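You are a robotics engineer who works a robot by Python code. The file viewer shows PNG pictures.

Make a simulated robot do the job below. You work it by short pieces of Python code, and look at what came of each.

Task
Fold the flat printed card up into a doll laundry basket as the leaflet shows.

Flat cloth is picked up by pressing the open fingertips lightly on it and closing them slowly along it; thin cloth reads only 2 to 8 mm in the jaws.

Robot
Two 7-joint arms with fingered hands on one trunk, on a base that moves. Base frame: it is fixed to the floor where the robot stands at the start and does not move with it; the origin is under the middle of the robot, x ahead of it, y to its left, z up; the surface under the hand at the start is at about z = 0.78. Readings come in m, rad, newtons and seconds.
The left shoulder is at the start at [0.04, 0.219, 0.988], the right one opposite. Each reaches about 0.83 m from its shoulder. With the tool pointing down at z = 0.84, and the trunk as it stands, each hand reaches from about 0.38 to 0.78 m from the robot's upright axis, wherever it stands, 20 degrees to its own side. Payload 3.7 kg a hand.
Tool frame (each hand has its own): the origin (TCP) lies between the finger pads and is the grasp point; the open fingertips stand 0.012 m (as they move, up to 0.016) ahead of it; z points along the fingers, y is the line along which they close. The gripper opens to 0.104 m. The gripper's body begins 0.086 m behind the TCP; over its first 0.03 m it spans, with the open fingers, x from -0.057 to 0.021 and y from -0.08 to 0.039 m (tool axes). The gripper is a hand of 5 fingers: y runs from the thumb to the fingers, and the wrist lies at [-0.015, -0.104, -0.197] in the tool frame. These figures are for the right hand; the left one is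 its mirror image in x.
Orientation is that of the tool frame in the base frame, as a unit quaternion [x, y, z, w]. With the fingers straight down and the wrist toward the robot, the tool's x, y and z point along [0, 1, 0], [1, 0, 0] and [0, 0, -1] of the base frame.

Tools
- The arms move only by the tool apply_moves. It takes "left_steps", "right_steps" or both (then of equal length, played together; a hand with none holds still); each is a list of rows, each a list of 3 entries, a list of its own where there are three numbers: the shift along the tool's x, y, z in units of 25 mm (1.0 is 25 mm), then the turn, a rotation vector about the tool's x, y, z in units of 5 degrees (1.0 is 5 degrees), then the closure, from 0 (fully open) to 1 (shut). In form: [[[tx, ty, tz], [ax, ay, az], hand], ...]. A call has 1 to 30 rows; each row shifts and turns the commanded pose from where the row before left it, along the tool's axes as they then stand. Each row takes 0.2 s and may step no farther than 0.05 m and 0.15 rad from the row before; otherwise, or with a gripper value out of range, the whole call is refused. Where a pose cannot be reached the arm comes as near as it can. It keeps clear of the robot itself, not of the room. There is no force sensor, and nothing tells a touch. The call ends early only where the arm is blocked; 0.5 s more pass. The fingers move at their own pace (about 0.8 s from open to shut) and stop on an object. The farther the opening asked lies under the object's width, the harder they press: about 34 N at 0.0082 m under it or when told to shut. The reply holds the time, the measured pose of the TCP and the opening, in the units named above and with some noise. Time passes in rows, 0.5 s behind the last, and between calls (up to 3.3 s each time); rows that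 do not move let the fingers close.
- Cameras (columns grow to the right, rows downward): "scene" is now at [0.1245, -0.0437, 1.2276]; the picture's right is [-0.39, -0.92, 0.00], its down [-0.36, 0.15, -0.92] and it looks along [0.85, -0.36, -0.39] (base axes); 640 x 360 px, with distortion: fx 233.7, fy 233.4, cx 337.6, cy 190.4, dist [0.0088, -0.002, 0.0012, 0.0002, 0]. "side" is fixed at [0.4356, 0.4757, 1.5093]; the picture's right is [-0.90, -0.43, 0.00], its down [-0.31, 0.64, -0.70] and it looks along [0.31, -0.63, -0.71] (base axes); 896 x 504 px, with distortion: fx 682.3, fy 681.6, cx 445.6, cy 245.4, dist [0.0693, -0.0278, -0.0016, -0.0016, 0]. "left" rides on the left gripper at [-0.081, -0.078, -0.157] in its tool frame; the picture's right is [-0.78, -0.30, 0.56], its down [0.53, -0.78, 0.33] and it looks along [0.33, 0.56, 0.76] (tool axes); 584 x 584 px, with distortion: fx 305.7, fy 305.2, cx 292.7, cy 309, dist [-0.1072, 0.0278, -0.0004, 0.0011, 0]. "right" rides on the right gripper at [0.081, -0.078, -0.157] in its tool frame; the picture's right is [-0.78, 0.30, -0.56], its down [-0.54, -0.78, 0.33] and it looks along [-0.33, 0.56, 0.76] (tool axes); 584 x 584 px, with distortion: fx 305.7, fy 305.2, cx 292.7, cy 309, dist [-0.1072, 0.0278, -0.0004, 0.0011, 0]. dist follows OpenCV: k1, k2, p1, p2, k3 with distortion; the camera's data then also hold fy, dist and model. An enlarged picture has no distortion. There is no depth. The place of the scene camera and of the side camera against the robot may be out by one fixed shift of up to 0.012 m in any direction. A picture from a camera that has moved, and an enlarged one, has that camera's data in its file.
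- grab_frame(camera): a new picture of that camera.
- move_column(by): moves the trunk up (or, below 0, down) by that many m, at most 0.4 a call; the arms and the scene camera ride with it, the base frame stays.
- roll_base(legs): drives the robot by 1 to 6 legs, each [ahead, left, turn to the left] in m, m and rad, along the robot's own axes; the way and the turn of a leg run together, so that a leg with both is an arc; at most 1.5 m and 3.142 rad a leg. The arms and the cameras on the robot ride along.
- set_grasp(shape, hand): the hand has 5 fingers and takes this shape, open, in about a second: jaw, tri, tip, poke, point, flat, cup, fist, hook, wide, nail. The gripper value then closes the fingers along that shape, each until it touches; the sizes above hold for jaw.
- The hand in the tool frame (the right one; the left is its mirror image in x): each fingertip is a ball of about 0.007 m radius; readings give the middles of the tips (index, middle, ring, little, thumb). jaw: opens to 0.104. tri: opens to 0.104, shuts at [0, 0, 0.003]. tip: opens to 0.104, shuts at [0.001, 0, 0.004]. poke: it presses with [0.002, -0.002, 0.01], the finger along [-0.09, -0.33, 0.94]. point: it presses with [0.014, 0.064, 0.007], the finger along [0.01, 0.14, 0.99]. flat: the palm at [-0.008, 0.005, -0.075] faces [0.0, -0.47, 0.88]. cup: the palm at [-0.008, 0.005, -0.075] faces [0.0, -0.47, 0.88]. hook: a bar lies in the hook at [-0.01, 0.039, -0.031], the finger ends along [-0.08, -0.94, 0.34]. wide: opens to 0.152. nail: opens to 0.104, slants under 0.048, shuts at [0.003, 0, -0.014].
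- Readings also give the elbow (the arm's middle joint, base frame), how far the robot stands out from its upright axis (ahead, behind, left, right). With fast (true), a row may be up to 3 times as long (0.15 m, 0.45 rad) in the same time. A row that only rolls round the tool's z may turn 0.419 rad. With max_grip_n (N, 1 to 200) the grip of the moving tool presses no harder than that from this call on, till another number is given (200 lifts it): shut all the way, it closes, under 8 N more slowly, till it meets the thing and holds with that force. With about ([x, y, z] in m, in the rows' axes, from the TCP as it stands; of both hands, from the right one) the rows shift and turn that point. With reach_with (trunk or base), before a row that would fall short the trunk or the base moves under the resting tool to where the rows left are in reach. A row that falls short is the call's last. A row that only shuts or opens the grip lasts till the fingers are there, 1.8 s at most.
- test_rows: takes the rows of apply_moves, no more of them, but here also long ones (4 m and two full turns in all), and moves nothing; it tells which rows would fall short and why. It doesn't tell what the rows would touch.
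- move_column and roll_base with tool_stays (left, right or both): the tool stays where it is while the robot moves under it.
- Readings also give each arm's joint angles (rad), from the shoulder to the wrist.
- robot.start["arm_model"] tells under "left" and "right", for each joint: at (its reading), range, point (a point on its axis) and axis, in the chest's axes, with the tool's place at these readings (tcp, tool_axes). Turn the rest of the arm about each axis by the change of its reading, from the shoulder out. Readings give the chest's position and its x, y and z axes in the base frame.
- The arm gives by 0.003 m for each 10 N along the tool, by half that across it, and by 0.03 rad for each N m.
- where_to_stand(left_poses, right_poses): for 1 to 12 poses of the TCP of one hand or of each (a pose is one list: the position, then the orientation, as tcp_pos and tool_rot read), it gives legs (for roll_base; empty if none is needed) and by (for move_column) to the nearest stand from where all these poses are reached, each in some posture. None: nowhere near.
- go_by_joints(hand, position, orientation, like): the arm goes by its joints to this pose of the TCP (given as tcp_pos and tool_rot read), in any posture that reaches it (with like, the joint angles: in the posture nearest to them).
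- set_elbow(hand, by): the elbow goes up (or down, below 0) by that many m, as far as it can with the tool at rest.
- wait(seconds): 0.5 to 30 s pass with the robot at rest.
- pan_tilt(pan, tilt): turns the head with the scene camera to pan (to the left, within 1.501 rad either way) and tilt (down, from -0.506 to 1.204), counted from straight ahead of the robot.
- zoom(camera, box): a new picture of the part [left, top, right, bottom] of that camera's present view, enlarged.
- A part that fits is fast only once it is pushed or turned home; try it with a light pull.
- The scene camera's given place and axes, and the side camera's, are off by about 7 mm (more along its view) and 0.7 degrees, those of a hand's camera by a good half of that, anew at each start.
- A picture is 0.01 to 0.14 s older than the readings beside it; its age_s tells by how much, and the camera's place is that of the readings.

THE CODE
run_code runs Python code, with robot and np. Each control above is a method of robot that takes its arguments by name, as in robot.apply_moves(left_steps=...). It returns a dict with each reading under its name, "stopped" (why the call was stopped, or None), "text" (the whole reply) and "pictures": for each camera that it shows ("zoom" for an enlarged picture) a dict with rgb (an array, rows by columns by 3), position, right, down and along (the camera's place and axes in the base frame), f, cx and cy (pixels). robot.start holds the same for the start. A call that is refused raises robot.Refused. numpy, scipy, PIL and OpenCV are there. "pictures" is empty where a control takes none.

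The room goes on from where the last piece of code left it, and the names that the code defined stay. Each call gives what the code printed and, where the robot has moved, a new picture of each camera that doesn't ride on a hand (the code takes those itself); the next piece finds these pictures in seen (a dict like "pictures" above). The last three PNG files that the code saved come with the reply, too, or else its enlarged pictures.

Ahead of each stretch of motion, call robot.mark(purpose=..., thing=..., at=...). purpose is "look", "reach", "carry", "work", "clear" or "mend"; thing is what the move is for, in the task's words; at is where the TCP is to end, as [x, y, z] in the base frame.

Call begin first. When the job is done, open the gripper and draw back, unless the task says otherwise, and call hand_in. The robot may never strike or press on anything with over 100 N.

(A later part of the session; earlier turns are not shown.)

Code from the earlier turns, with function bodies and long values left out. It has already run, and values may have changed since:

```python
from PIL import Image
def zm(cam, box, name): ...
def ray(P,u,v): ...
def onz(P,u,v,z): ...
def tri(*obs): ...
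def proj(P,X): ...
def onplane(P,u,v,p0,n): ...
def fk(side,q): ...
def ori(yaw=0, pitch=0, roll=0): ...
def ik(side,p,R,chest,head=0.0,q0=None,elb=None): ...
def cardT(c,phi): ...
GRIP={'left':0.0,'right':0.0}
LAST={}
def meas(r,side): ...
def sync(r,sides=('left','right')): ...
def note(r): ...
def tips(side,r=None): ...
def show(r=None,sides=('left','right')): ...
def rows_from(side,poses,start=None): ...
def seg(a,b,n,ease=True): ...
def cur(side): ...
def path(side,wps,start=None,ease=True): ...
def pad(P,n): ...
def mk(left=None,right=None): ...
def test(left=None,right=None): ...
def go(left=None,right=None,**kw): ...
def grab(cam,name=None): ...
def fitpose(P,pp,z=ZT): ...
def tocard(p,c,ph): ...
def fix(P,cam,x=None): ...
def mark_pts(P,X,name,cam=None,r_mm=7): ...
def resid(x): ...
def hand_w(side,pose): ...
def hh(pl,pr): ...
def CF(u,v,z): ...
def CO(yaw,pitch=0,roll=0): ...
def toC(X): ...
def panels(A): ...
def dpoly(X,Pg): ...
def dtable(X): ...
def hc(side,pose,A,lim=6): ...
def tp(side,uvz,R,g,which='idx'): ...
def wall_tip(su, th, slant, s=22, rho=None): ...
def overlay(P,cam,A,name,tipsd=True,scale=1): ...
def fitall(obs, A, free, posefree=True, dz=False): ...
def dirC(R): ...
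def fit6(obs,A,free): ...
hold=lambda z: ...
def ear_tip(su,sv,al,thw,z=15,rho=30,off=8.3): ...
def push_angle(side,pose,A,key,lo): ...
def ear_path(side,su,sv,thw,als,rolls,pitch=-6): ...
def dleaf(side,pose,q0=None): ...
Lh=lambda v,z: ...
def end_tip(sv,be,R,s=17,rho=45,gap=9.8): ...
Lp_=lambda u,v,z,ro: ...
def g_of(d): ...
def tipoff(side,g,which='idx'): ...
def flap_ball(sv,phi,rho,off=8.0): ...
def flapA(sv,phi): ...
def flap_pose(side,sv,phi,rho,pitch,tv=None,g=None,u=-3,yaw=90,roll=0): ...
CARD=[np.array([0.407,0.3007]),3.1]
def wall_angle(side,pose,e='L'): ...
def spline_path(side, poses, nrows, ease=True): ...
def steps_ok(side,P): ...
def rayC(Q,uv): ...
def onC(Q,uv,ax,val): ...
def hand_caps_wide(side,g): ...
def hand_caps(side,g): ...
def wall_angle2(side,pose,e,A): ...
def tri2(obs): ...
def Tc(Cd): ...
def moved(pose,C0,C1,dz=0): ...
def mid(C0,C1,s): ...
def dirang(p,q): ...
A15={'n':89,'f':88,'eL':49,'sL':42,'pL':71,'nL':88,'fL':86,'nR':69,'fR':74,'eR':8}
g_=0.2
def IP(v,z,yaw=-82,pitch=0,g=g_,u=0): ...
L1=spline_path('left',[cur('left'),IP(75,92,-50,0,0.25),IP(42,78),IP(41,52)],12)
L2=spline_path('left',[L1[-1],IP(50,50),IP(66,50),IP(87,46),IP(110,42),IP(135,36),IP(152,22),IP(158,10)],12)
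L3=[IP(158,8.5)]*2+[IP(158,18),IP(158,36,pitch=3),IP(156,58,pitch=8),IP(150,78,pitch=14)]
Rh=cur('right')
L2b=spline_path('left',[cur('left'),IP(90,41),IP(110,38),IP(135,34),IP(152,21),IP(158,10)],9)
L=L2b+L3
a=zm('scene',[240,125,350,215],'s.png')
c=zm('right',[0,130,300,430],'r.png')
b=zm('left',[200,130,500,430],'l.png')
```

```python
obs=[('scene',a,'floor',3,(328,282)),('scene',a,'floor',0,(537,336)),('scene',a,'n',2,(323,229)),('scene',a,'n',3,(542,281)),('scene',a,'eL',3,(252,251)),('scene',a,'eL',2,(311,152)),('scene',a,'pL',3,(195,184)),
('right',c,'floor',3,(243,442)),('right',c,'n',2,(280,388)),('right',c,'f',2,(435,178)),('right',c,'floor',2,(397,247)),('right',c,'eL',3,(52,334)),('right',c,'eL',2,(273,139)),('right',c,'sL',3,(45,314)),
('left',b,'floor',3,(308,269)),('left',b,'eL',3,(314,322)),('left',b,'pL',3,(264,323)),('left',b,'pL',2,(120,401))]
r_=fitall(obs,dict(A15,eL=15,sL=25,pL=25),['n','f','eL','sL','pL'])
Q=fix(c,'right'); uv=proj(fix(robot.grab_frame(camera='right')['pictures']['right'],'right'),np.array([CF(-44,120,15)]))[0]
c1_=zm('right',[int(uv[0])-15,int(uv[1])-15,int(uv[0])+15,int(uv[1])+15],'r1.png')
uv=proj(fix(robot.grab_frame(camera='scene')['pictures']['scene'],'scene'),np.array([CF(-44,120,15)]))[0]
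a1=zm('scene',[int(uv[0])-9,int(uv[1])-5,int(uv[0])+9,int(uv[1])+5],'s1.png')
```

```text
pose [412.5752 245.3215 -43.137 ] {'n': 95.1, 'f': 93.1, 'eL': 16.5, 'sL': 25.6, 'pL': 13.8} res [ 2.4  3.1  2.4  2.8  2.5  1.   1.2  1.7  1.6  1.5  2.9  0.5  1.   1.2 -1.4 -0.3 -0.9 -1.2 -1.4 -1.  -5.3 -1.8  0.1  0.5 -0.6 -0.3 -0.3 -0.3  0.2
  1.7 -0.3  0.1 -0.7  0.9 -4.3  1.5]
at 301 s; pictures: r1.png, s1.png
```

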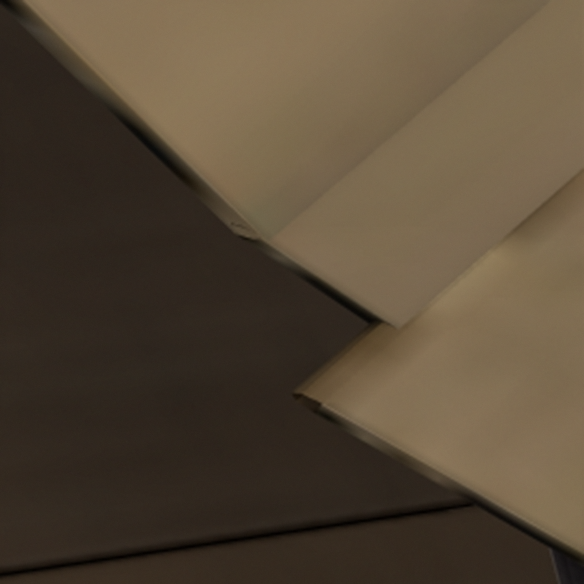

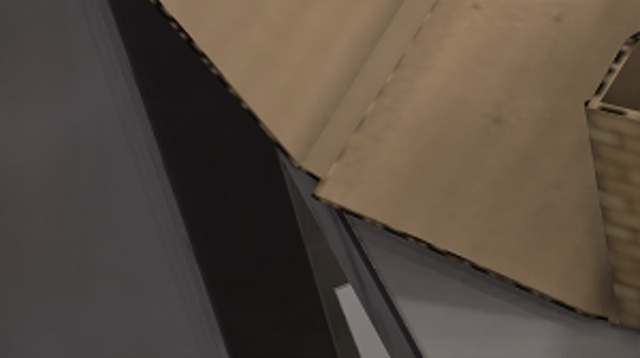

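```python
from scipy.optimize import minimize
K=1.3; KI=0.28*K; K1=0.72*K; Y1=28.
LEN=np.array([52.5,5.0,51.5])
def chain(th):
    ang=np.radians(np.cumsum(th)); P=[np.array([67.5,-0.75])]
    for L_,t in zip(LEN,ang): P.append(P[-1]+L_*np.array([np.cos(t),np.sin(t)]))
    return np.array(P)
def near(P,x,segs=(0,1,2)):
    best=None
    for i in segs:
        d=P[i+1]-P[i]; s=np.clip((x-P[i])@d/(d@d),0,1); q=P[i]+s*d; dist=np.linalg.norm(x-q)
        if best is None or dist<best[0]: best=(dist,i,s,q)
    return best
def hub(x,c,k): 
    return 0.5*k*x*x if abs(k*x)<=c else c*abs(x)-0.5*c*c/k
def simulate(track,th0,thp0,mu=0.8,muf=0.4,ds=0.7,log=None):
    # track: list of (index ball, thumb ball); moments in N mm
    th=np.array(th0,float); thp=np.array(thp0,float); out=[]; KN=4.; KT=4.
    st=[None,None]; tf=None; Nf=0; prev=None; rad=np.pi/180
    pts=[]
    for A_,B_ in zip(track[:-1],track[1:]):
        A_=np.array(A_,float);B_=np.array(B_,float); n=max(1,int(np.linalg.norm(B_[0]-A_[0])/ds),int(min(np.linalg.norm(B_[1]-A_[1]),12)/ds))
        pts+=[(A_+(B_-A_)*(i+1)/n,i==n-1) for i in range(n)]
    Ns=[0,0]; T=[0,0]; Tf=0; last=np.array(track[0],float)
    for X,mark in pts:
        P0=chain(th); info=[]
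        for j in (0,1):
            dist,i,s,q=near(P0,last[j]); nrm=(last[j]-q)/dist; info.append((i,s,np.array([-nrm[1],nrm[0]]),q,nrm))
        tip0=P0[3].copy()
        def slip(P,j):
            i,s,t,q,nrm=info[j]; return ((P[i]+s*(P[i+1]-P[i])-q)-(X[j]-last[j]))@t+T[j]/KT
        def E(x):
            e=sum(0.5*KI*a_*a_+hub(a_-p_,K1*Y1,K1) for a_,p_ in zip(x,thp))*rad
            P=chain(x)
            for j in (0,1):
                pen=8.4-near(P,X[j])[0]
                if pen>0: e+=0.5*KN*pen*pen
                if Ns[j]>0: e+=hub(slip(P,j),mu*Ns[j],KT)
            if x[0]>92: e+=0.5*40*(x[0]-92)**2*rad
            if x[0]>45:
                pen=1.5-near(P,np.array([65.5,48.0]),(1,2))[0]
                if pen>0: e+=0.5*15*pen*pen
            pen=-P[3][1]
            if pen>0 and P[3][0]<62.5: e+=0.5*20*pen*pen
            if Nf>0: e+=hub(P[3][0]-tip0[0]+Tf/KT,muf*Nf,KT)
            if P[3][0]>64.5 and P[3][1]<5: e+=0.5*20*(P[3][0]-64.5)**2
            return e
        for it in range(2):
            r=minimize(E,th,method='BFGS',options={'gtol':1e-5}); x=r.x; P=chain(x)
            Ns=[max(0,8.4-near(P,X[j])[0])*KN for j in (0,1)]; Nf=max(0,-P[3][1])*20*(P[3][0]<62.5)
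        T=[float(np.clip(KT*slip(P,j),-mu*Ns[j],mu*Ns[j])) for j in (0,1)]; Tf=float(np.clip(KT*(P[3][0]-tip0[0])+Tf,-muf*Nf,muf*Nf))
        th=x; thp=np.clip(thp,th-Y1,th+Y1); last=X
        if mark:
            d,i,s,q=near(P,X[0])
            out.append((np.round(X[0]),np.round(th),np.round(Ns,1),'seg',i,round(s*LEN[i]),'tip',np.round(P[3],1),round(Nf,1)))
    return out,th,thp
far=np.array([300,0.])
def show_sim(o):
    for r in o[0]: print(*r)
    print('rests',np.round(o[2]*0.72,0))
# candidate: index back raises the wall at the flap's root, goes over the fold; thumb comes in at total ~85
tr=[((140,22),far),((131,24),far),((118,40),far),((102,54),far),((85,61),far),((72,63),(130,30)),((60,64.5),(100,38)),((50,63.5),(84,43)),((44,60),(76.5,43)),((41,54),(76,41)),((40.5,46),(76,37)),((42.5,38),(76,33)),((46,31),(76,29)),((50.5,26),(76,25)),((54,22),(76,22)),((55.5,20),(76,20))]
for mu in (0.3,1.0):
    print('mu',mu); show_sim(simulate(tr,[17,20,20],[26,28,28],mu,ds=1.0))
```

```text
mu 0.3
[131.  24.] [21. 21. 21.] [0.1 0. ] seg 2 7 tip [144.   67.1] 0
[118.  40.] [41. 23. 21.] [0.5 0. ] seg 2 3 tip [113.9  89.3] 0
[102.  54.] [59. 25. 22.] [0.9 0. ] seg 2 2 tip [80.4 98.8] 0
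[85. 61.] [76. 25. 21.] [1. 0.] seg 2 2 tip [51.  98.3] 0
[72. 63.] [88. 26. 21.] [1.1 0. ] seg 2 1 tip [30.8 92.7] 0
[60. 64.] [93. 37. 28.] [2.3 0. ] seg 2 5 tip [13.6 74.5] 0
[50. 64.] [92. 46. 39.] [2. 0.] seg 2 12 tip [10.1 57.6] 0
[44. 60.] [92. 52. 45.] [1.9 0. ] seg 2 17 tip [10.7 46.9] 0
[41. 54.] [90. 61. 51.] [1.9 0.4] seg 2 21 tip [15.4 35.5] 0
[40. 46.] [89. 73. 54.] [2.  1.1] seg 2 23 tip [22.1 22.3] 0
[42. 38.] [89. 82. 62.] [2.  1.9] seg 2 24 tip [32.3 11.5] 0
[46. 31.] [89. 87. 71.] [2.  2.7] seg 2 26 tip [43.2  4.9] 0
[50. 26.] [88. 91. 78.] [2.  3.4] seg 2 28 tip [53.1  1.5] 0
[54. 22.] [88. 94. 84.] [2.  2.8] seg 2 30 tip [60.2  0.2] 0
[56. 20.] [88. 95. 86.] [1.9 2.2] seg 2 32 tip [63. -0.] 0.0
rests [47. 48. 42.]
mu 1.0
[131.  24.] [21. 21. 21.] [0.1 0. ] seg 2 7 tip [143.6  67.2] 0
[118.  40.] [39. 28. 24.] [1.7 0. ] seg 2 3 tip [108.9  88.5] 0
[102.  54.] [60. 24. 21.] [0.6 0. ] seg 2 2 tip [81.4 99.3] 0
[85. 61.] [76. 24. 21.] [0.7 0. ] seg 2 2 tip [51.9 99. ] 0
[72. 63.] [88. 24. 21.] [0.7 0. ] seg 2 1 tip [31.4 93.6] 0
[60. 64.] [94. 35. 26.] [1.8 0. ] seg 2 4 tip [13.8 77.3] 0
[50. 64.] [94. 46. 36.] [1.9 0. ] seg 2 10 tip [ 8.4 58.7] 0
[44. 60.] [94. 53. 42.] [2. 0.] seg 2 15 tip [ 8.8 46.7] 0
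[41. 54.] [93. 63. 47.] [2.1 0. ] seg 2 17 tip [12.6 33. ] 0
[40. 46.] [92. 77. 51.] [2.1 0. ] seg 2 19 tip [21.2 19.1] 0
[42. 38.] [90. 89. 55.] [2.  0.4] seg 2 23 tip [31.9 10.7] 0
[46. 31.] [89. 97. 61.] [2.  1.5] seg 2 25 tip [42.9  4. ] 0
[50. 26.] [ 88. 102.  68.] [1.9 2.6] seg 2 27 tip [53.   0.6] 0
[54. 22.] [ 88. 100.  76.] [4.7 2.9] seg 2 30 tip [58.9 -0.2] 3.1
[56. 20.] [88. 99. 80.] [6.1 2.5] seg 2 32 tip [61.1 -0.3] 5.1
rests [48. 54. 37.]
at 301 s; pictures: none, as the robot has not moved
```

```python
CARD[0]=np.array([0.4130,0.2450]); CARD[1]=-43.0
A15.update(eL=16.5,sL=20,pL=19.5,n=95,f=93)
def PP(side,I,T_,u=-2,yaw=90,roll=0):
    sv=1 if side=='left' else -1
    d=np.array(T_,float)-np.array(I,float); sep=np.hypot(*d); pitch=np.degrees(np.arctan2(-d[1],d[0]))
    g=float(g_of(sep)); return tp(side,(u,sv*I[0],I[1]),CO(-sv*yaw,pitch,roll),g)
app=[IP(170,68,-83,20,0.25),IP(167,44,-84,28,0.3),IP(148,26,-85,30,0.3,-2)]
push=[IP(131,24,-86,30,0.3,-2),IP(118,40,-87,30,0.33,-2),IP(102,54,-88,30,0.4,-2),IP(85,61,-90,30,0.47,-2),PP('left',(72,63),(125,33)),PP('left',(60,64.5),(100,39)),PP('left',(50,63.5),(84,43)),PP('left',(47,62),(78,44))]
La=spline_path('left',[cur('left')]+app+push,20)
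print(steps_ok('left',La),[round(p[2],2) for p in La])
Rh=cur('right')
for P in La: print(np.round(toC(P[0]+P[1]@tipoff('left',P[2]))),np.round(toC(P[0]+P[1]@tipoff('left',P[2],'th'))),hh(P,Rh)[0],hc('left',P,A15,10))
roll_=[((44,60),(76.5,43)),((41,54),(76,41)),((40.5,46),(76,37)),((42.5,38),(76,33)),((46,31),(76,29)),((50.5,26),(76,25)),((54,22),(76,22)),((55.5,19),(76,19))]
Lb=[PP('left',*x) for x in roll_]
print([(round(P[2],2),hh(P,Rh)[0]) for P in Lb])
print(robot.test_rows(**mk(La+Lb,None))['text'][:200])
```

```text
[0.015 0.053] [0.22, 0.23, 0.25, 0.27, 0.3, 0.3, 0.3, 0.3, 0.3, 0.31, 0.34, 0.38, 0.42, 0.46, 0.49, 0.54, 0.62, 0.68, 0.73, 0.79]
[ -0. 158.  76.] [-13. 248.  50.] 122 {}
[  0. 166.  72.] [-12. 253.  44.] 132 {}
[ -0. 170.  67.] [-10. 255.  36.] 139 {}
[ -0. 170.  59.] [-10. 251.  25.] 145 {}
[ -0. 169.  49.] [ -9. 246.  12.] 150 {}
[ -0. 165.  40.] [ -8. 240.  -0.] 155 {}
[ -1. 156.  30.] [ -8. 231. -11.] 154 {}
[ -2. 146.  26.] [ -8. 219. -17.] 150 {'pL': ('idx2', 3.7)}
[ -2. 132.  24.] [ -7. 206. -19.] 142 {'eL': ('idx3', 10.0), 'sL': ('idx3', 5.0), 'pL': ('idx2', -7.0)}
[ -2. 123.  31.] [ -6. 196. -11.] 132 {'sL': ('idx3', 6.8), 'pL': ('mid', -10.0)}
[ -2. 116.  42.] [ -6. 186.   2.] 120 {'pL': ('mid', -5.5)}
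[ -2. 107.  50.] [ -5. 174.  12.] 109 {'pL': ('mid', -2.0)}
[-2. 98. 56.] [ -4. 161.  19.] 99 {'pL': ('mid', 4.1)}
[-2. 89. 60.] [ -2. 148.  25.] 91 {'pL': ('th2', 6.7)}
[-2. 79. 62.] [ -2. 135.  30.] 83 {'pL': ('th2', -5.9)}
[-2. 70. 63.] [ -2. 122.  34.] 74 {'sL': ('th3', 8.1), 'pL': ('th2', -4.7)}
[-2. 64. 64.] [ -2. 108.  37.] 66 {'pL': ('th2', 6.6)}
[-2. 57. 64.] [-2. 96. 40.] 57 {}
[-2. 51. 64.] [-2. 86. 43.] 49 {}
[-2. 47. 62.] [-2. 78. 44.] 43 {'nL': ('th3', 9.7)}
[(0.78, 39), (0.78, 34), (0.78, 30), (0.81, 25), (0.85, 21), (0.9, 23), (0.93, 23), (0.95, 25)]
every row is in reach
left fingertips at the last pose, as now bent (base frame): [[0.424, 0.258, 0.801], [0.465, 0.291, 0.852], [0.48, 0.282, 0.861], [0.489, 0.275, 0.867], [0.491, 0.33, 0.802]]
at 301 s; pictures: scene, side
```

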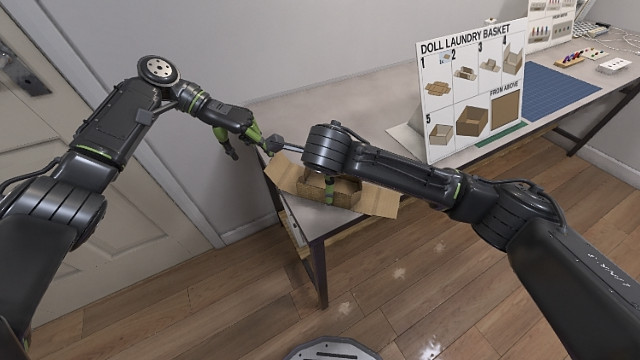

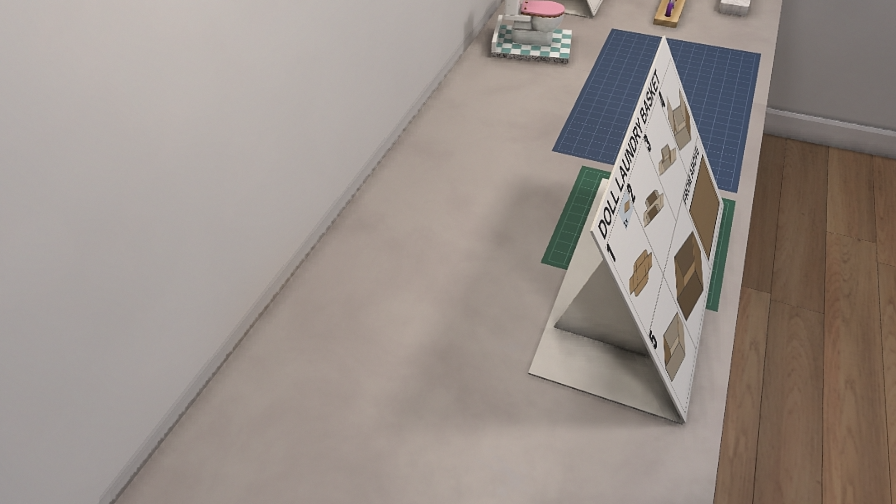

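```python
robot.mark(purpose='work',thing='left end wall and inner flap of the card',at=La[-1][0].tolist())
go(La,max_grip_n=12)
pr,Rn,gr=cur('right')
go(None,[(pr,Rn,0.28)]); show(); print(toC(tips('left')[[0,4]]))
A16=dict(A15,eL=91,sL=49,pL=41,n=90,f=90,nL=90,fL=90)
a=zm('scene',[275,135,365,215],'s.png'); c=zm('right',[95,220,275,400],'r.png'); b=zm('left',[240,220,420,400],'l.png')
overlay(a,'scene',A16,'s.png'); overlay(c,'right',A16,'r.png'); overlay(b,'left',A16,'l.png')
```

```text
t 307.9 stopped None chest [-0.0405, 0.4621, 1.0714] base [-0.0398, 0.4617, -0.539]
left tcp [0.4565 0.2941 0.8378] err mm [ 1.1  0.6 -0.2] rot err [ 0.1  0.1 -0.2] w 0.0166 q [0.948, 0.473, -0.632, 1.079, 1.955, -1.606, -1.375] elb [0.3796, 0.6222, 0.9156]
   tips tool [[-0.0015, 0.0118, 0.0031], [0.0085, -0.0025, -0.0486], [0.0246, -0.0074, -0.0576], [0.0372, -0.0085, -0.0645], [0.0003, -0.0156, 0.0027]]
   idx,thumb world [0.4474 0.2865 0.841 ] [0.465  0.3028 0.8276]
right tcp [0.3994 0.2305 0.8141] err mm [-0.9  0.1 -0.1] rot err [-0.1 -0.  -0.1] w 0.1061 q [1.154, 0.145, -1.302, 1.696, 0.475, -1.805, 1.489] elb [0.1123, 0.082, 0.9481]
   tips tool [[0.0062, 0.0631, 0.0008], [-0.0109, 0.0612, 0.0023], [-0.0272, 0.062, -0.0009], [-0.0428, 0.0607, -0.0216], [0.0004, -0.0693, -0.0023]]
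   idx,thumb world [0.4497 0.1919 0.8155] [0.349  0.2781 0.8141]
[[-3.2007 53.8188 59.5437]
 [-1.364  77.7149 46.1363]]
at 308 s; pictures: scene, side, s.png, r.png, l.png
```

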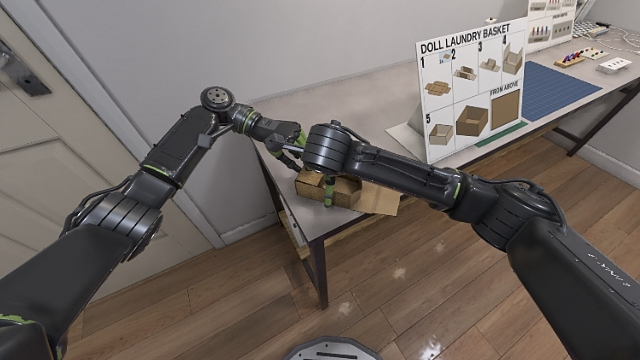

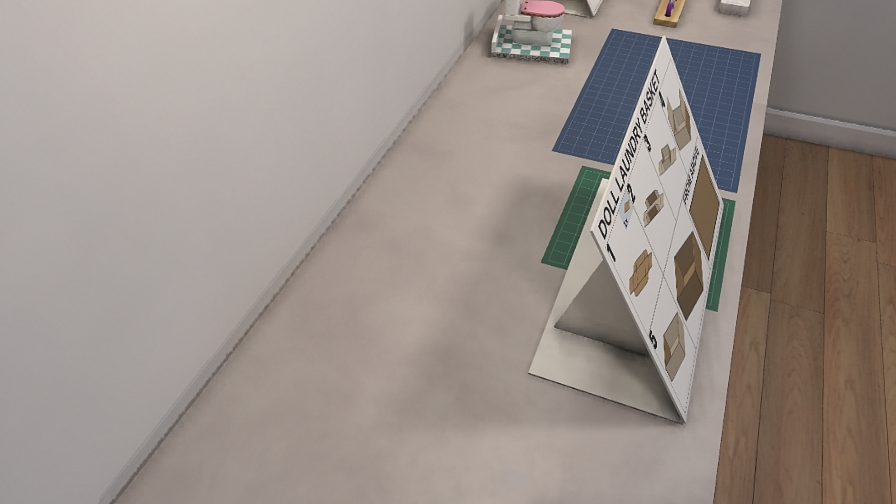

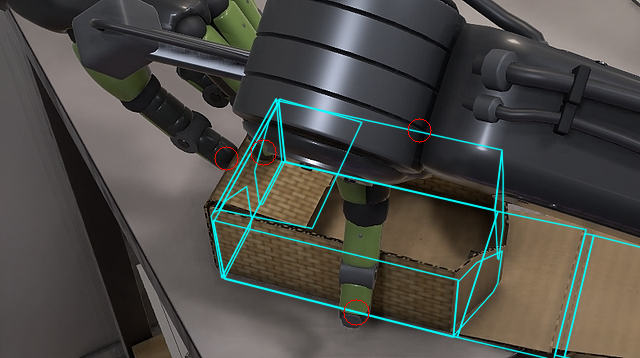

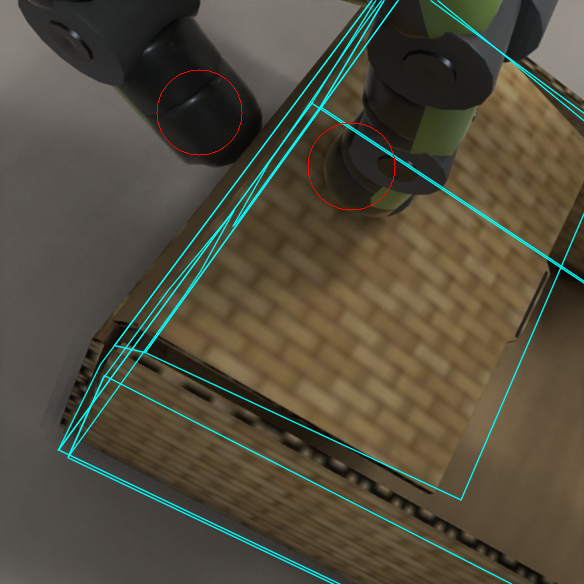

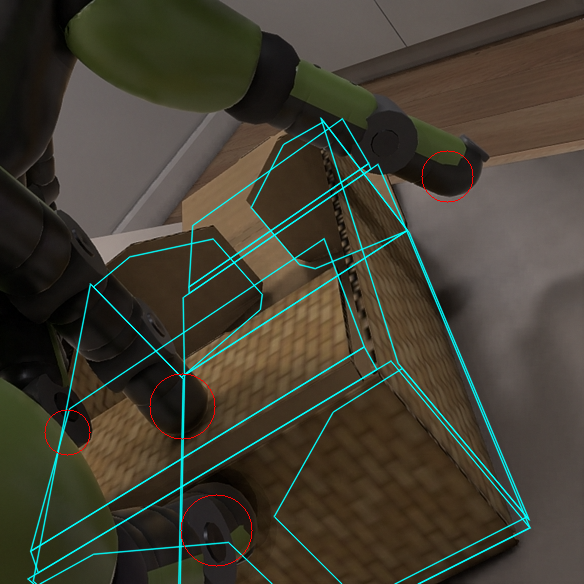

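```python
c=zm('right',[105,290,185,370],'r.png'); b=zm('left',[325,295,415,395],'l.png'); a=zm('scene',[288,170,324,204],'s.png')
```

```text
at 308 s; pictures: r.png, l.png, s.png
```

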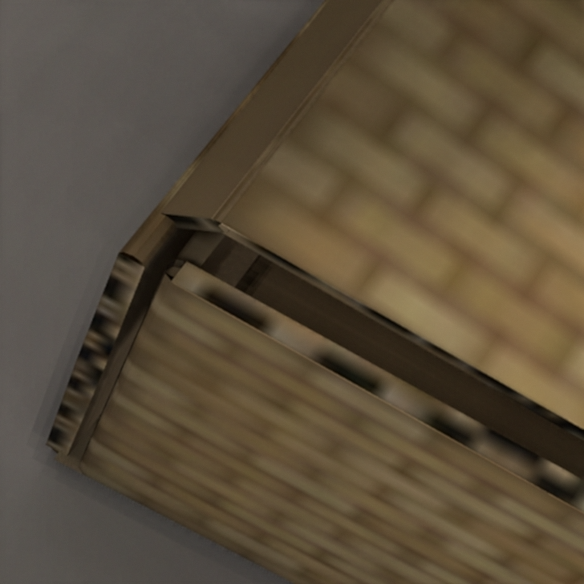

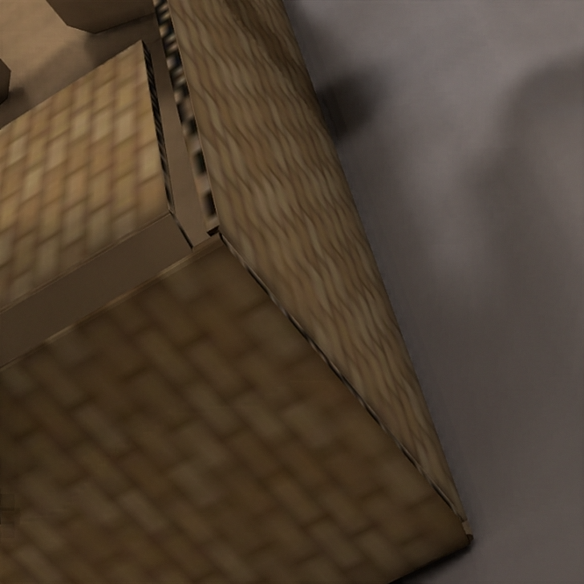

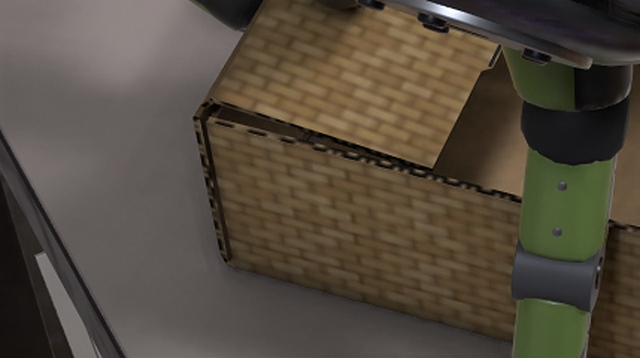

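```python
tr=[((53.8,60.5),(76.5,46)),((51,57),(76,45)),((49,51),(76,43)),((48,44),(75.5,39)),((48,37),(75.5,34)),((48,30),(75.5,29)),((49,25),(75.5,25)),((52,22),(75.5,22)),((55,20),(75.5,20))]
for mu in (0.3,1.0):
    print('mu',mu); show_sim(simulate(tr,[90,48,58],[64,28,31],mu,ds=1.0))
print(LAST['left_gripper_width'],GRIP)
```

```text
mu 0.3
[51. 57.] [90. 64. 49.] [3.4 0.6] seg 2 10 tip [15.8 34.1] 0
[49. 51.] [89. 77. 53.] [3.3 1.7] seg 2 12 tip [23.5 20.2] 0
[48. 44.] [90. 88. 58.] [3.1 2.6] seg 2 15 tip [33.4  9.7] 0
[48. 37.] [89. 90. 66.] [2.6 3. ] seg 2 20 tip [42.1  4.7] 0
[48. 30.] [89. 90. 73.] [2.1 3.1] seg 2 25 tip [47.6  2.7] 0
[49. 25.] [89. 90. 77.] [1.9 3.3] seg 2 29 tip [51.7  1.6] 0
[52. 22.] [89. 93. 82.] [1.8 3.8] seg 2 31 tip [57.3  0.5] 0
[55. 20.] [88. 95. 85.] [1.8 4.2] seg 2 32 tip [62.2  0. ] 0
rests [46. 48. 41.]
mu 1.0
[51. 57.] [92. 68. 45.] [4.1 0. ] seg 2 7 tip [14.1 31.8] 0
[49. 51.] [92. 86. 46.] [3.8 0. ] seg 2 9 tip [24.  15.3] 0
[48. 44.] [90. 93. 53.] [2.9 0.8] seg 2 14 tip [33.6  8.7] 0
[48. 37.] [90. 99. 57.] [2.5 1.7] seg 2 19 tip [42.   3.8] 0
[48. 30.] [ 90. 101.  62.] [2.  2.1] seg 2 24 tip [47.4  1.7] 0
[49. 25.] [ 90. 101.  67.] [1.8 2.5] seg 2 28 tip [51.6  0.6] 0
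[52. 22.] [ 88. 101.  73.] [2.7 4.1] seg 2 30 tip [56.6 -0. ] 0.9
[55. 20.] [88. 98. 80.] [5.1 4.4] seg 2 32 tip [60.8 -0.2] 4.0
rests [47. 53. 37.]
0.0166 {'left': 0.7927314982261815, 'right': 0.28}
at 308 s; pictures: none, as the robot has not moved
```

```python
oth=np.array([0.0003,-0.0156,0.0027])
def TH(v,z,pitch,g,u=-2,roll=0):
    R=CO(-90,pitch,roll); return (CF(u,v,z)-R@oth,R,g)
g=GRIP['left']
L=[TH(76.5,45.5,24,g),TH(76.2,43,17,g),TH(76,39.5,11,g),TH(76,35,6,g),TH(76,30,3,g),TH(76,26,1,g),TH(76,23.5,0,g)]
print(steps_ok('left',L),min(hh(l,cur('right'))[0] for l in L))
go(L); show(sides=('left',)); print(toC(tips('left')[[0,4]]))
c17=zm('right',[110,300,160,350],'r1.png')
c=zm('right',[115,225,245,355],'r2.png'); a=zm('scene',[288,160,334,204],'s.png')
```

```text
[0.006 0.122] 19
t 309.8 stopped None chest [-0.0419, 0.4635, 1.0716] base [-0.0398, 0.4618, -0.539]
left tcp [0.4545 0.2907 0.8077] err mm [ 2. -0.  0.] rot err [ 0.1 -0.   0.1] w 0.0175 q [1.08, 0.473, -0.897, 1.276, 1.606, -1.553, -1.126] elb [0.3954, 0.6061, 0.9489]
   tips tool [[-0.0012, 0.0128, 0.0027], [0.0085, -0.0025, -0.0486], [0.0246, -0.0074, -0.0576], [0.0365, -0.0086, -0.0624], [-0.0004, -0.0162, 0.0031]]
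   idx,thumb world [0.4449 0.2821 0.805 ] [0.4652 0.3028 0.8046]
[[-2.0007 48.9292 23.4771]
 [-1.2404 77.931  23.1304]]
at 310 s; pictures: scene, side, r1.png, r2.png, s.png
```

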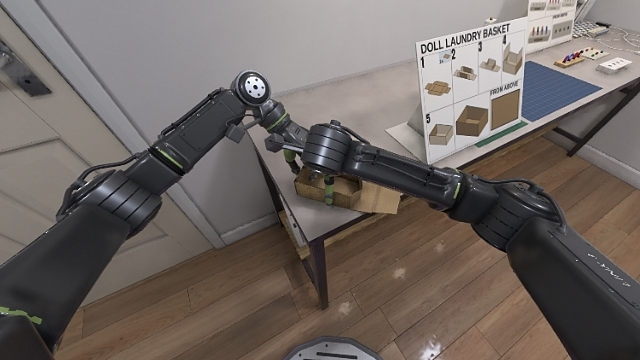

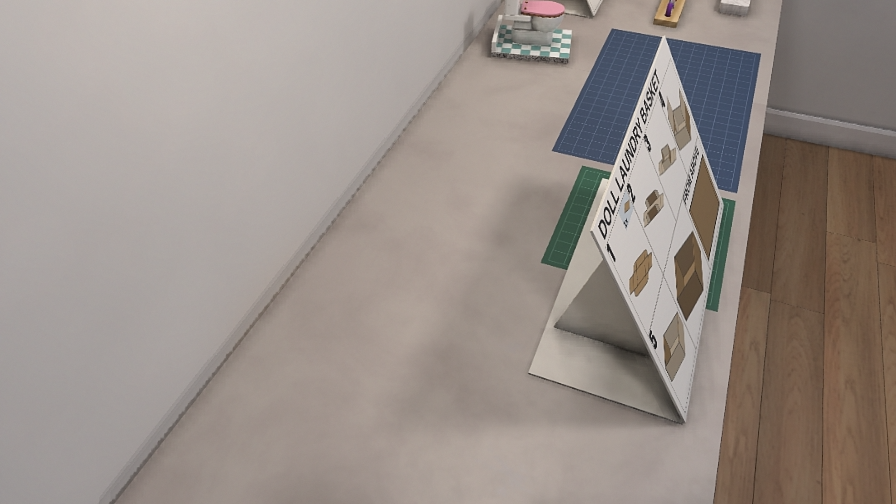

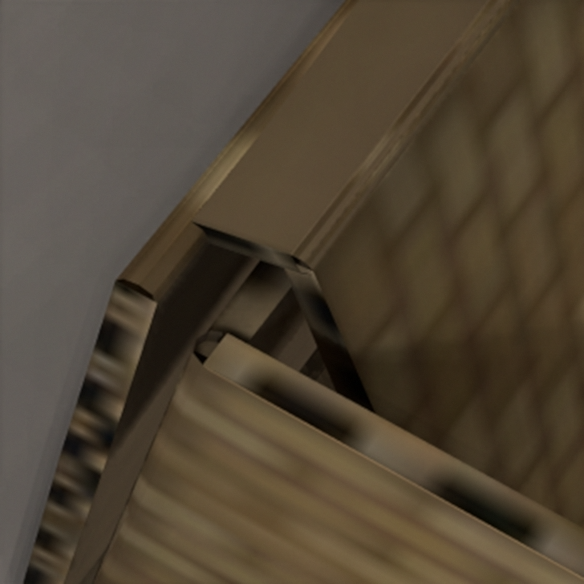

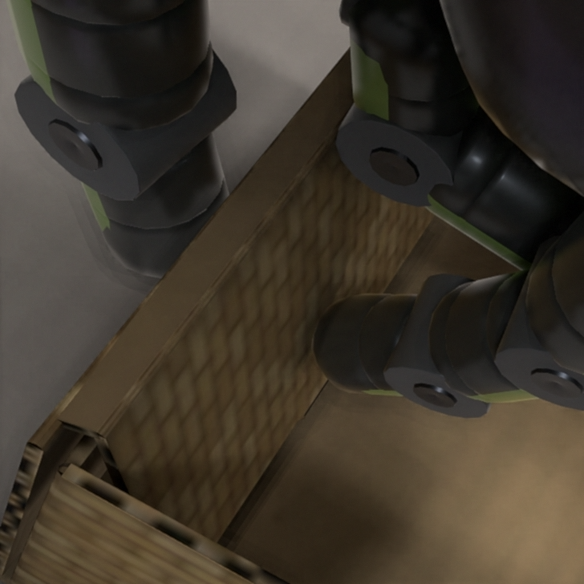

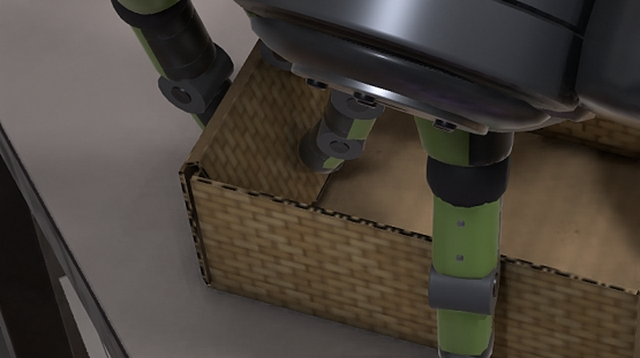

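```python
Rk=CO(-90,6,3)
L=[(CF(-3,60.5,29.5),CO(-90,4,2),g),(CF(-3,59.7,28),Rk,g),(CF(-3,59.7,24),Rk,g),(CF(-3,59.7,21),Rk,g),(CF(-3,59.7,18.5),Rk,g)]
go(L); show(sides=('left',)); print(toC(tips('left')))
c18=zm('right',[110,300,160,350],'r1.png')
Image.fromarray(np.hstack([c17['rgb'],c18['rgb']])).save('r.png')
c=zm('right',[115,225,245,355],'r2.png'); a=zm('scene',[288,160,334,204],'s.png')
```

```text
t 311.2 stopped None chest [-0.0415, 0.4627, 1.0711] base [-0.0398, 0.4617, -0.539]
left tcp [0.4522 0.2897 0.8064] err mm [ 0.7 -1.   6.4] rot err [-0.1 -0.  -0. ] w 0.0169 q [1.059, 0.454, -0.855, 1.182, 1.686, -1.576, -1.187] elb [0.3936, 0.6015, 0.9393]
   tips tool [[-0.0009, 0.0129, 0.0037], [0.009, -0.0023, -0.051], [0.0246, -0.0074, -0.0576], [0.0365, -0.0086, -0.0624], [0.0, -0.0188, 0.0032]]
   idx,thumb world [0.4424 0.2807 0.8041] [0.4645 0.3033 0.8012]
[[-2.8448 46.2076 22.6352]
 [ 9.7386 67.1018 74.8485]
 [25.6293 72.857  80.0727]
 [37.7512 74.5472 84.1092]
 [-2.0614 77.7816 19.7342]]
at 312 s; pictures: scene, side, r.png, r2.png, s.png
```

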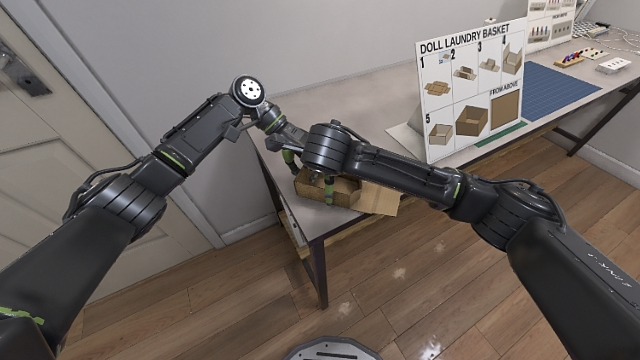

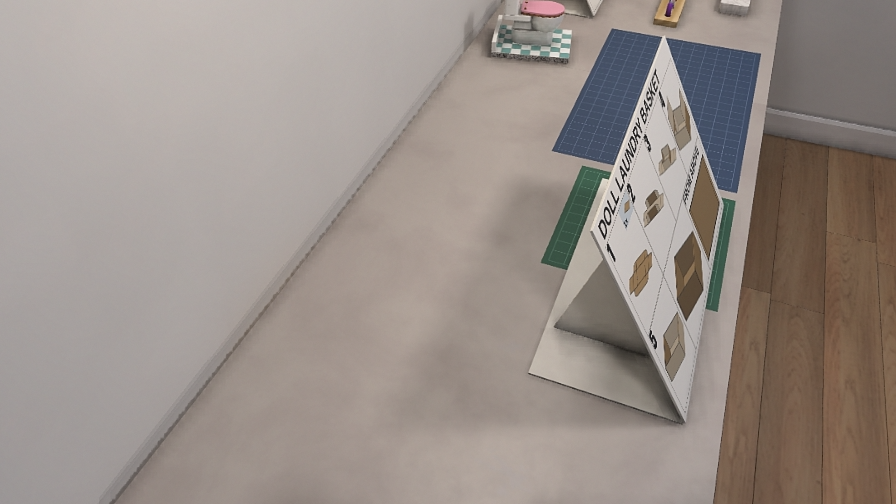

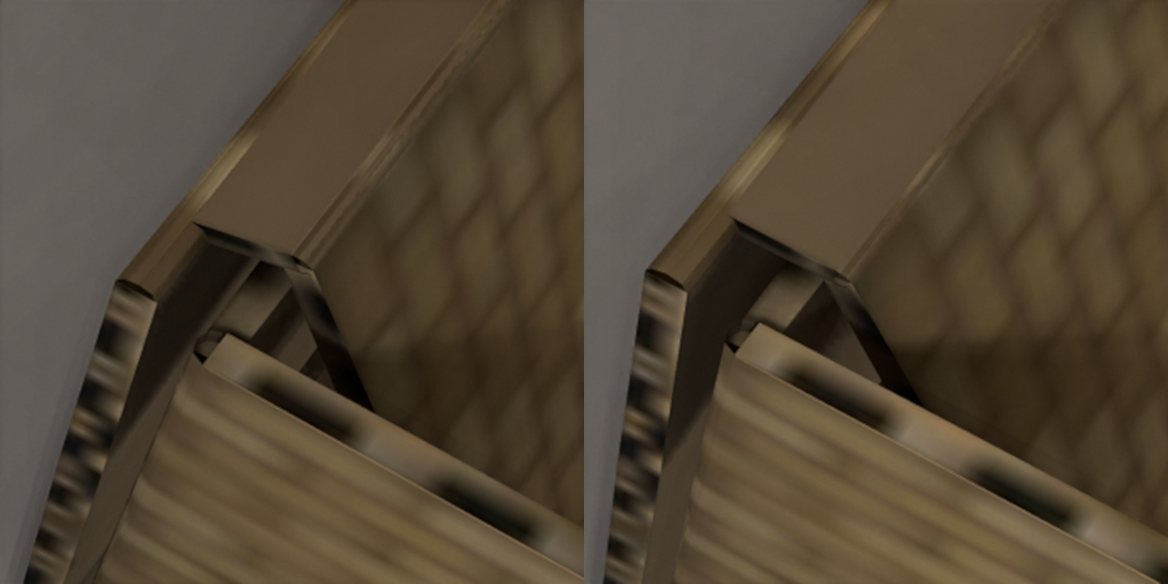

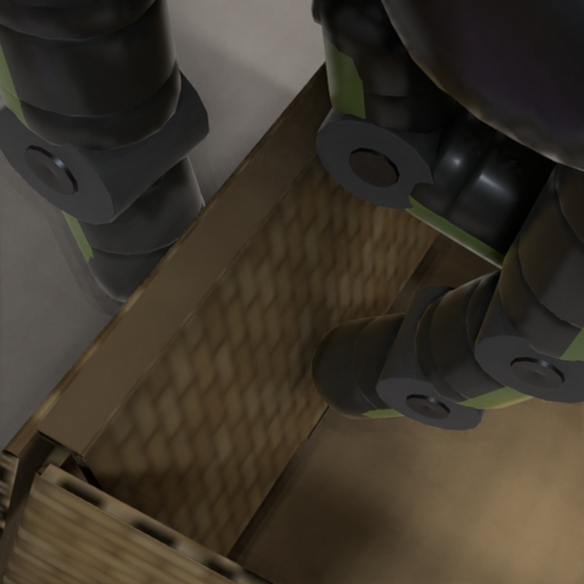

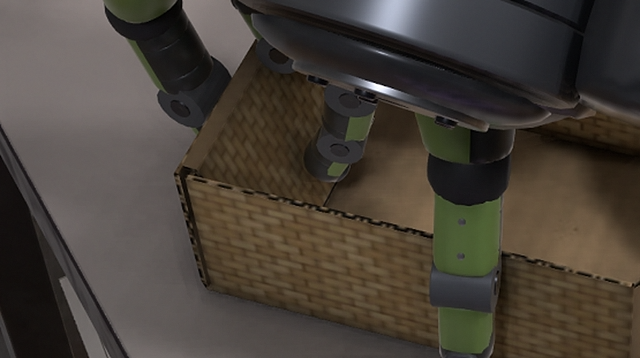

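```python
pr,Rn,gr=cur('right')
L=[(CF(-3,59.3,18),Rk,g),(CF(-3,58.8,16),Rk,g),(CF(-3,58.3,14),Rk,g),(CF(-3,58.3,13),Rk,g)]
go(L,[(pr,Rn,0.315)]); show(); print(toC(tips('left')))
c19=zm('right',[110,300,160,350],'r1.png')
Image.fromarray(np.hstack([c18['rgb'],c19['rgb']])).save('r.png')
c=zm('right',[115,225,245,355],'r2.png'); a=zm('scene',[288,160,334,204],'s.png')
```

```text
t 313.4 stopped None chest [-0.0417, 0.4624, 1.0701] base [-0.0398, 0.4617, -0.539]
left tcp [0.4506 0.2876 0.8025] err mm [ 0.  -2.1  8. ] rot err [-0.1 -0.3 -0.2] w 0.0176 q [1.056, 0.449, -0.857, 1.18, 1.679, -1.571, -1.189] elb [0.392, 0.6061, 0.9399]
   tips tool [[0.0, 0.0147, 0.0042], [0.0091, -0.0032, -0.0501], [0.0246, -0.0074, -0.0576], [0.0356, -0.0078, -0.0618], [0.0, -0.0197, 0.0028]]
   idx,thumb world [0.4402 0.2767 0.7998] [0.4636 0.3018 0.7977]
right tcp [0.3993 0.2294 0.8142] err mm [-1. -1.  0.] rot err [0.  0.3 0.1] w 0.0996 q [1.155, 0.145, -1.302, 1.693, 0.48, -1.801, 1.484] elb [0.1123, 0.082, 0.9481]
   tips tool [[0.0056, 0.0564, 0.0025], [-0.0113, 0.0543, 0.0039], [-0.0273, 0.0496, -0.0006], [-0.0436, 0.0498, -0.0152], [0.0003, -0.0619, 0.0007]]
   idx,thumb world [0.4445 0.1951 0.8133] [0.3541 0.2717 0.8117]
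[[-1.7199 41.7459 18.333 ]
 [ 9.9143 65.0914 70.018 ]
 [25.744  69.9981 76.3016]
 [36.9306 70.7981 79.9099]
 [-1.7337 76.1082 16.1996]]
at 314 s; pictures: scene, side, r.png, r2.png, s.png
```

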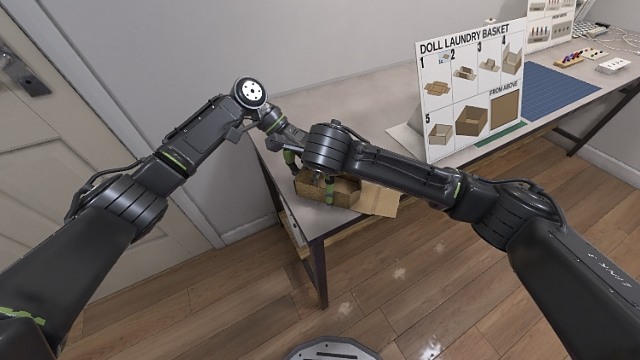

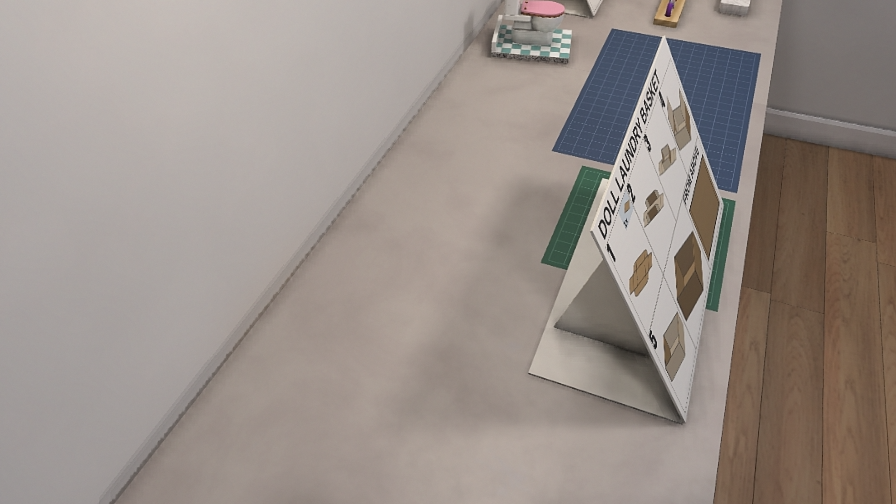

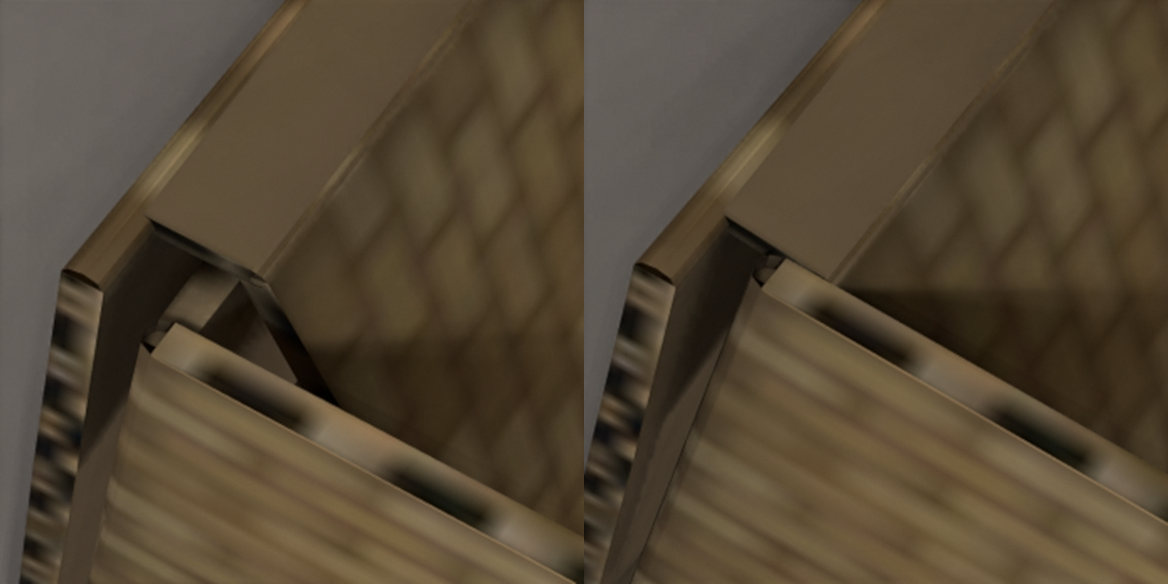

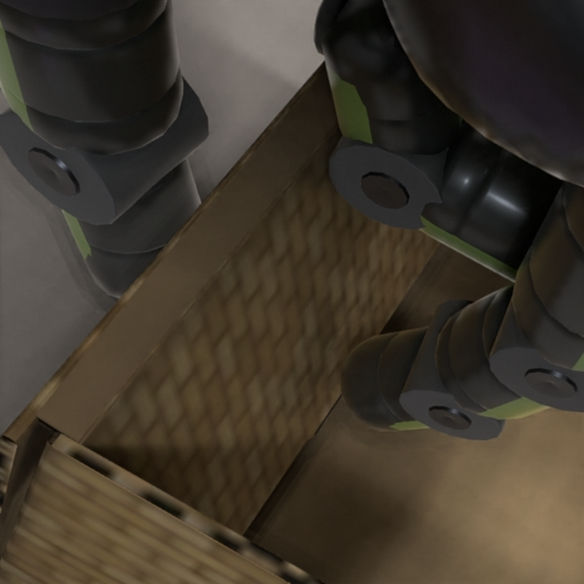

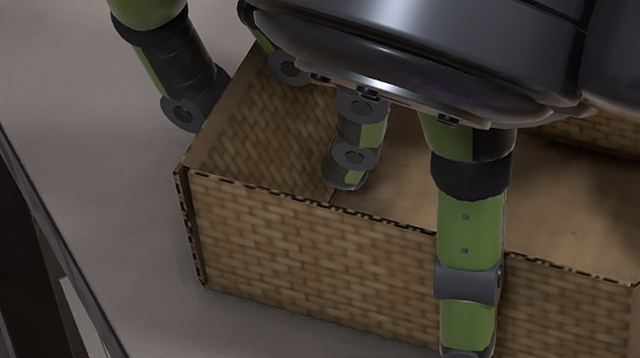

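```python
L=[(CF(-3,58,21),Rk,g),(CF(-3,58.5,27),Rk,g),(CF(-3,61,29.5),CO(-90,3,2),0.83),(CF(-3,63.5,28),CO(-90,1,1),0.88),(CF(-3,65,25.5),CO(-90,0,0),0.93),(CF(-3,65.5,23.5),CO(-90,0,0),0.93)]
robot.mark(purpose='work',thing='left inner flap, tab into the floor slot',at=L[-1][0].tolist())
go(L); show(sides=('left',)); print(toC(tips('left')))
c20=zm('right',[110,300,160,350],'r1.png')
Image.fromarray(np.hstack([c19['rgb'],c20['rgb']])).save('r.png')
c=zm('right',[115,225,245,355],'r2.png'); a=zm('scene',[288,160,334,204],'s.png')
```

```text
t 315.2 stopped None chest [-0.0396, 0.4627, 1.0707] base [-0.0398, 0.4617, -0.539]
left tcp [0.4566 0.2941 0.806 ] err mm [ 1.1 -0.8  1. ] rot err [ 0.   0.4 -0.1] w 0.0165 q [1.072, 0.476, -0.885, 1.271, 1.606, -1.562, -1.136] elb [0.3948, 0.6081, 0.9434]
   tips tool [[-0.0014, 0.0105, 0.002], [0.0083, -0.003, -0.0543], [0.0259, -0.0073, -0.063], [0.0359, -0.0065, -0.0692], [0.0014, -0.0141, 0.002]]
   idx,thumb world [0.4484 0.2874 0.804 ] [0.4672 0.3034 0.8039]
[[-3.0216 55.1383 22.5495]
 [ 6.968  68.8546 78.7465]
 [24.6153 73.1679 87.3435]
 [34.6442 72.3807 93.4982]
 [-0.1916 79.7346 22.436 ]]
at 315 s; pictures: scene, side, r.png, r2.png, s.png
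```

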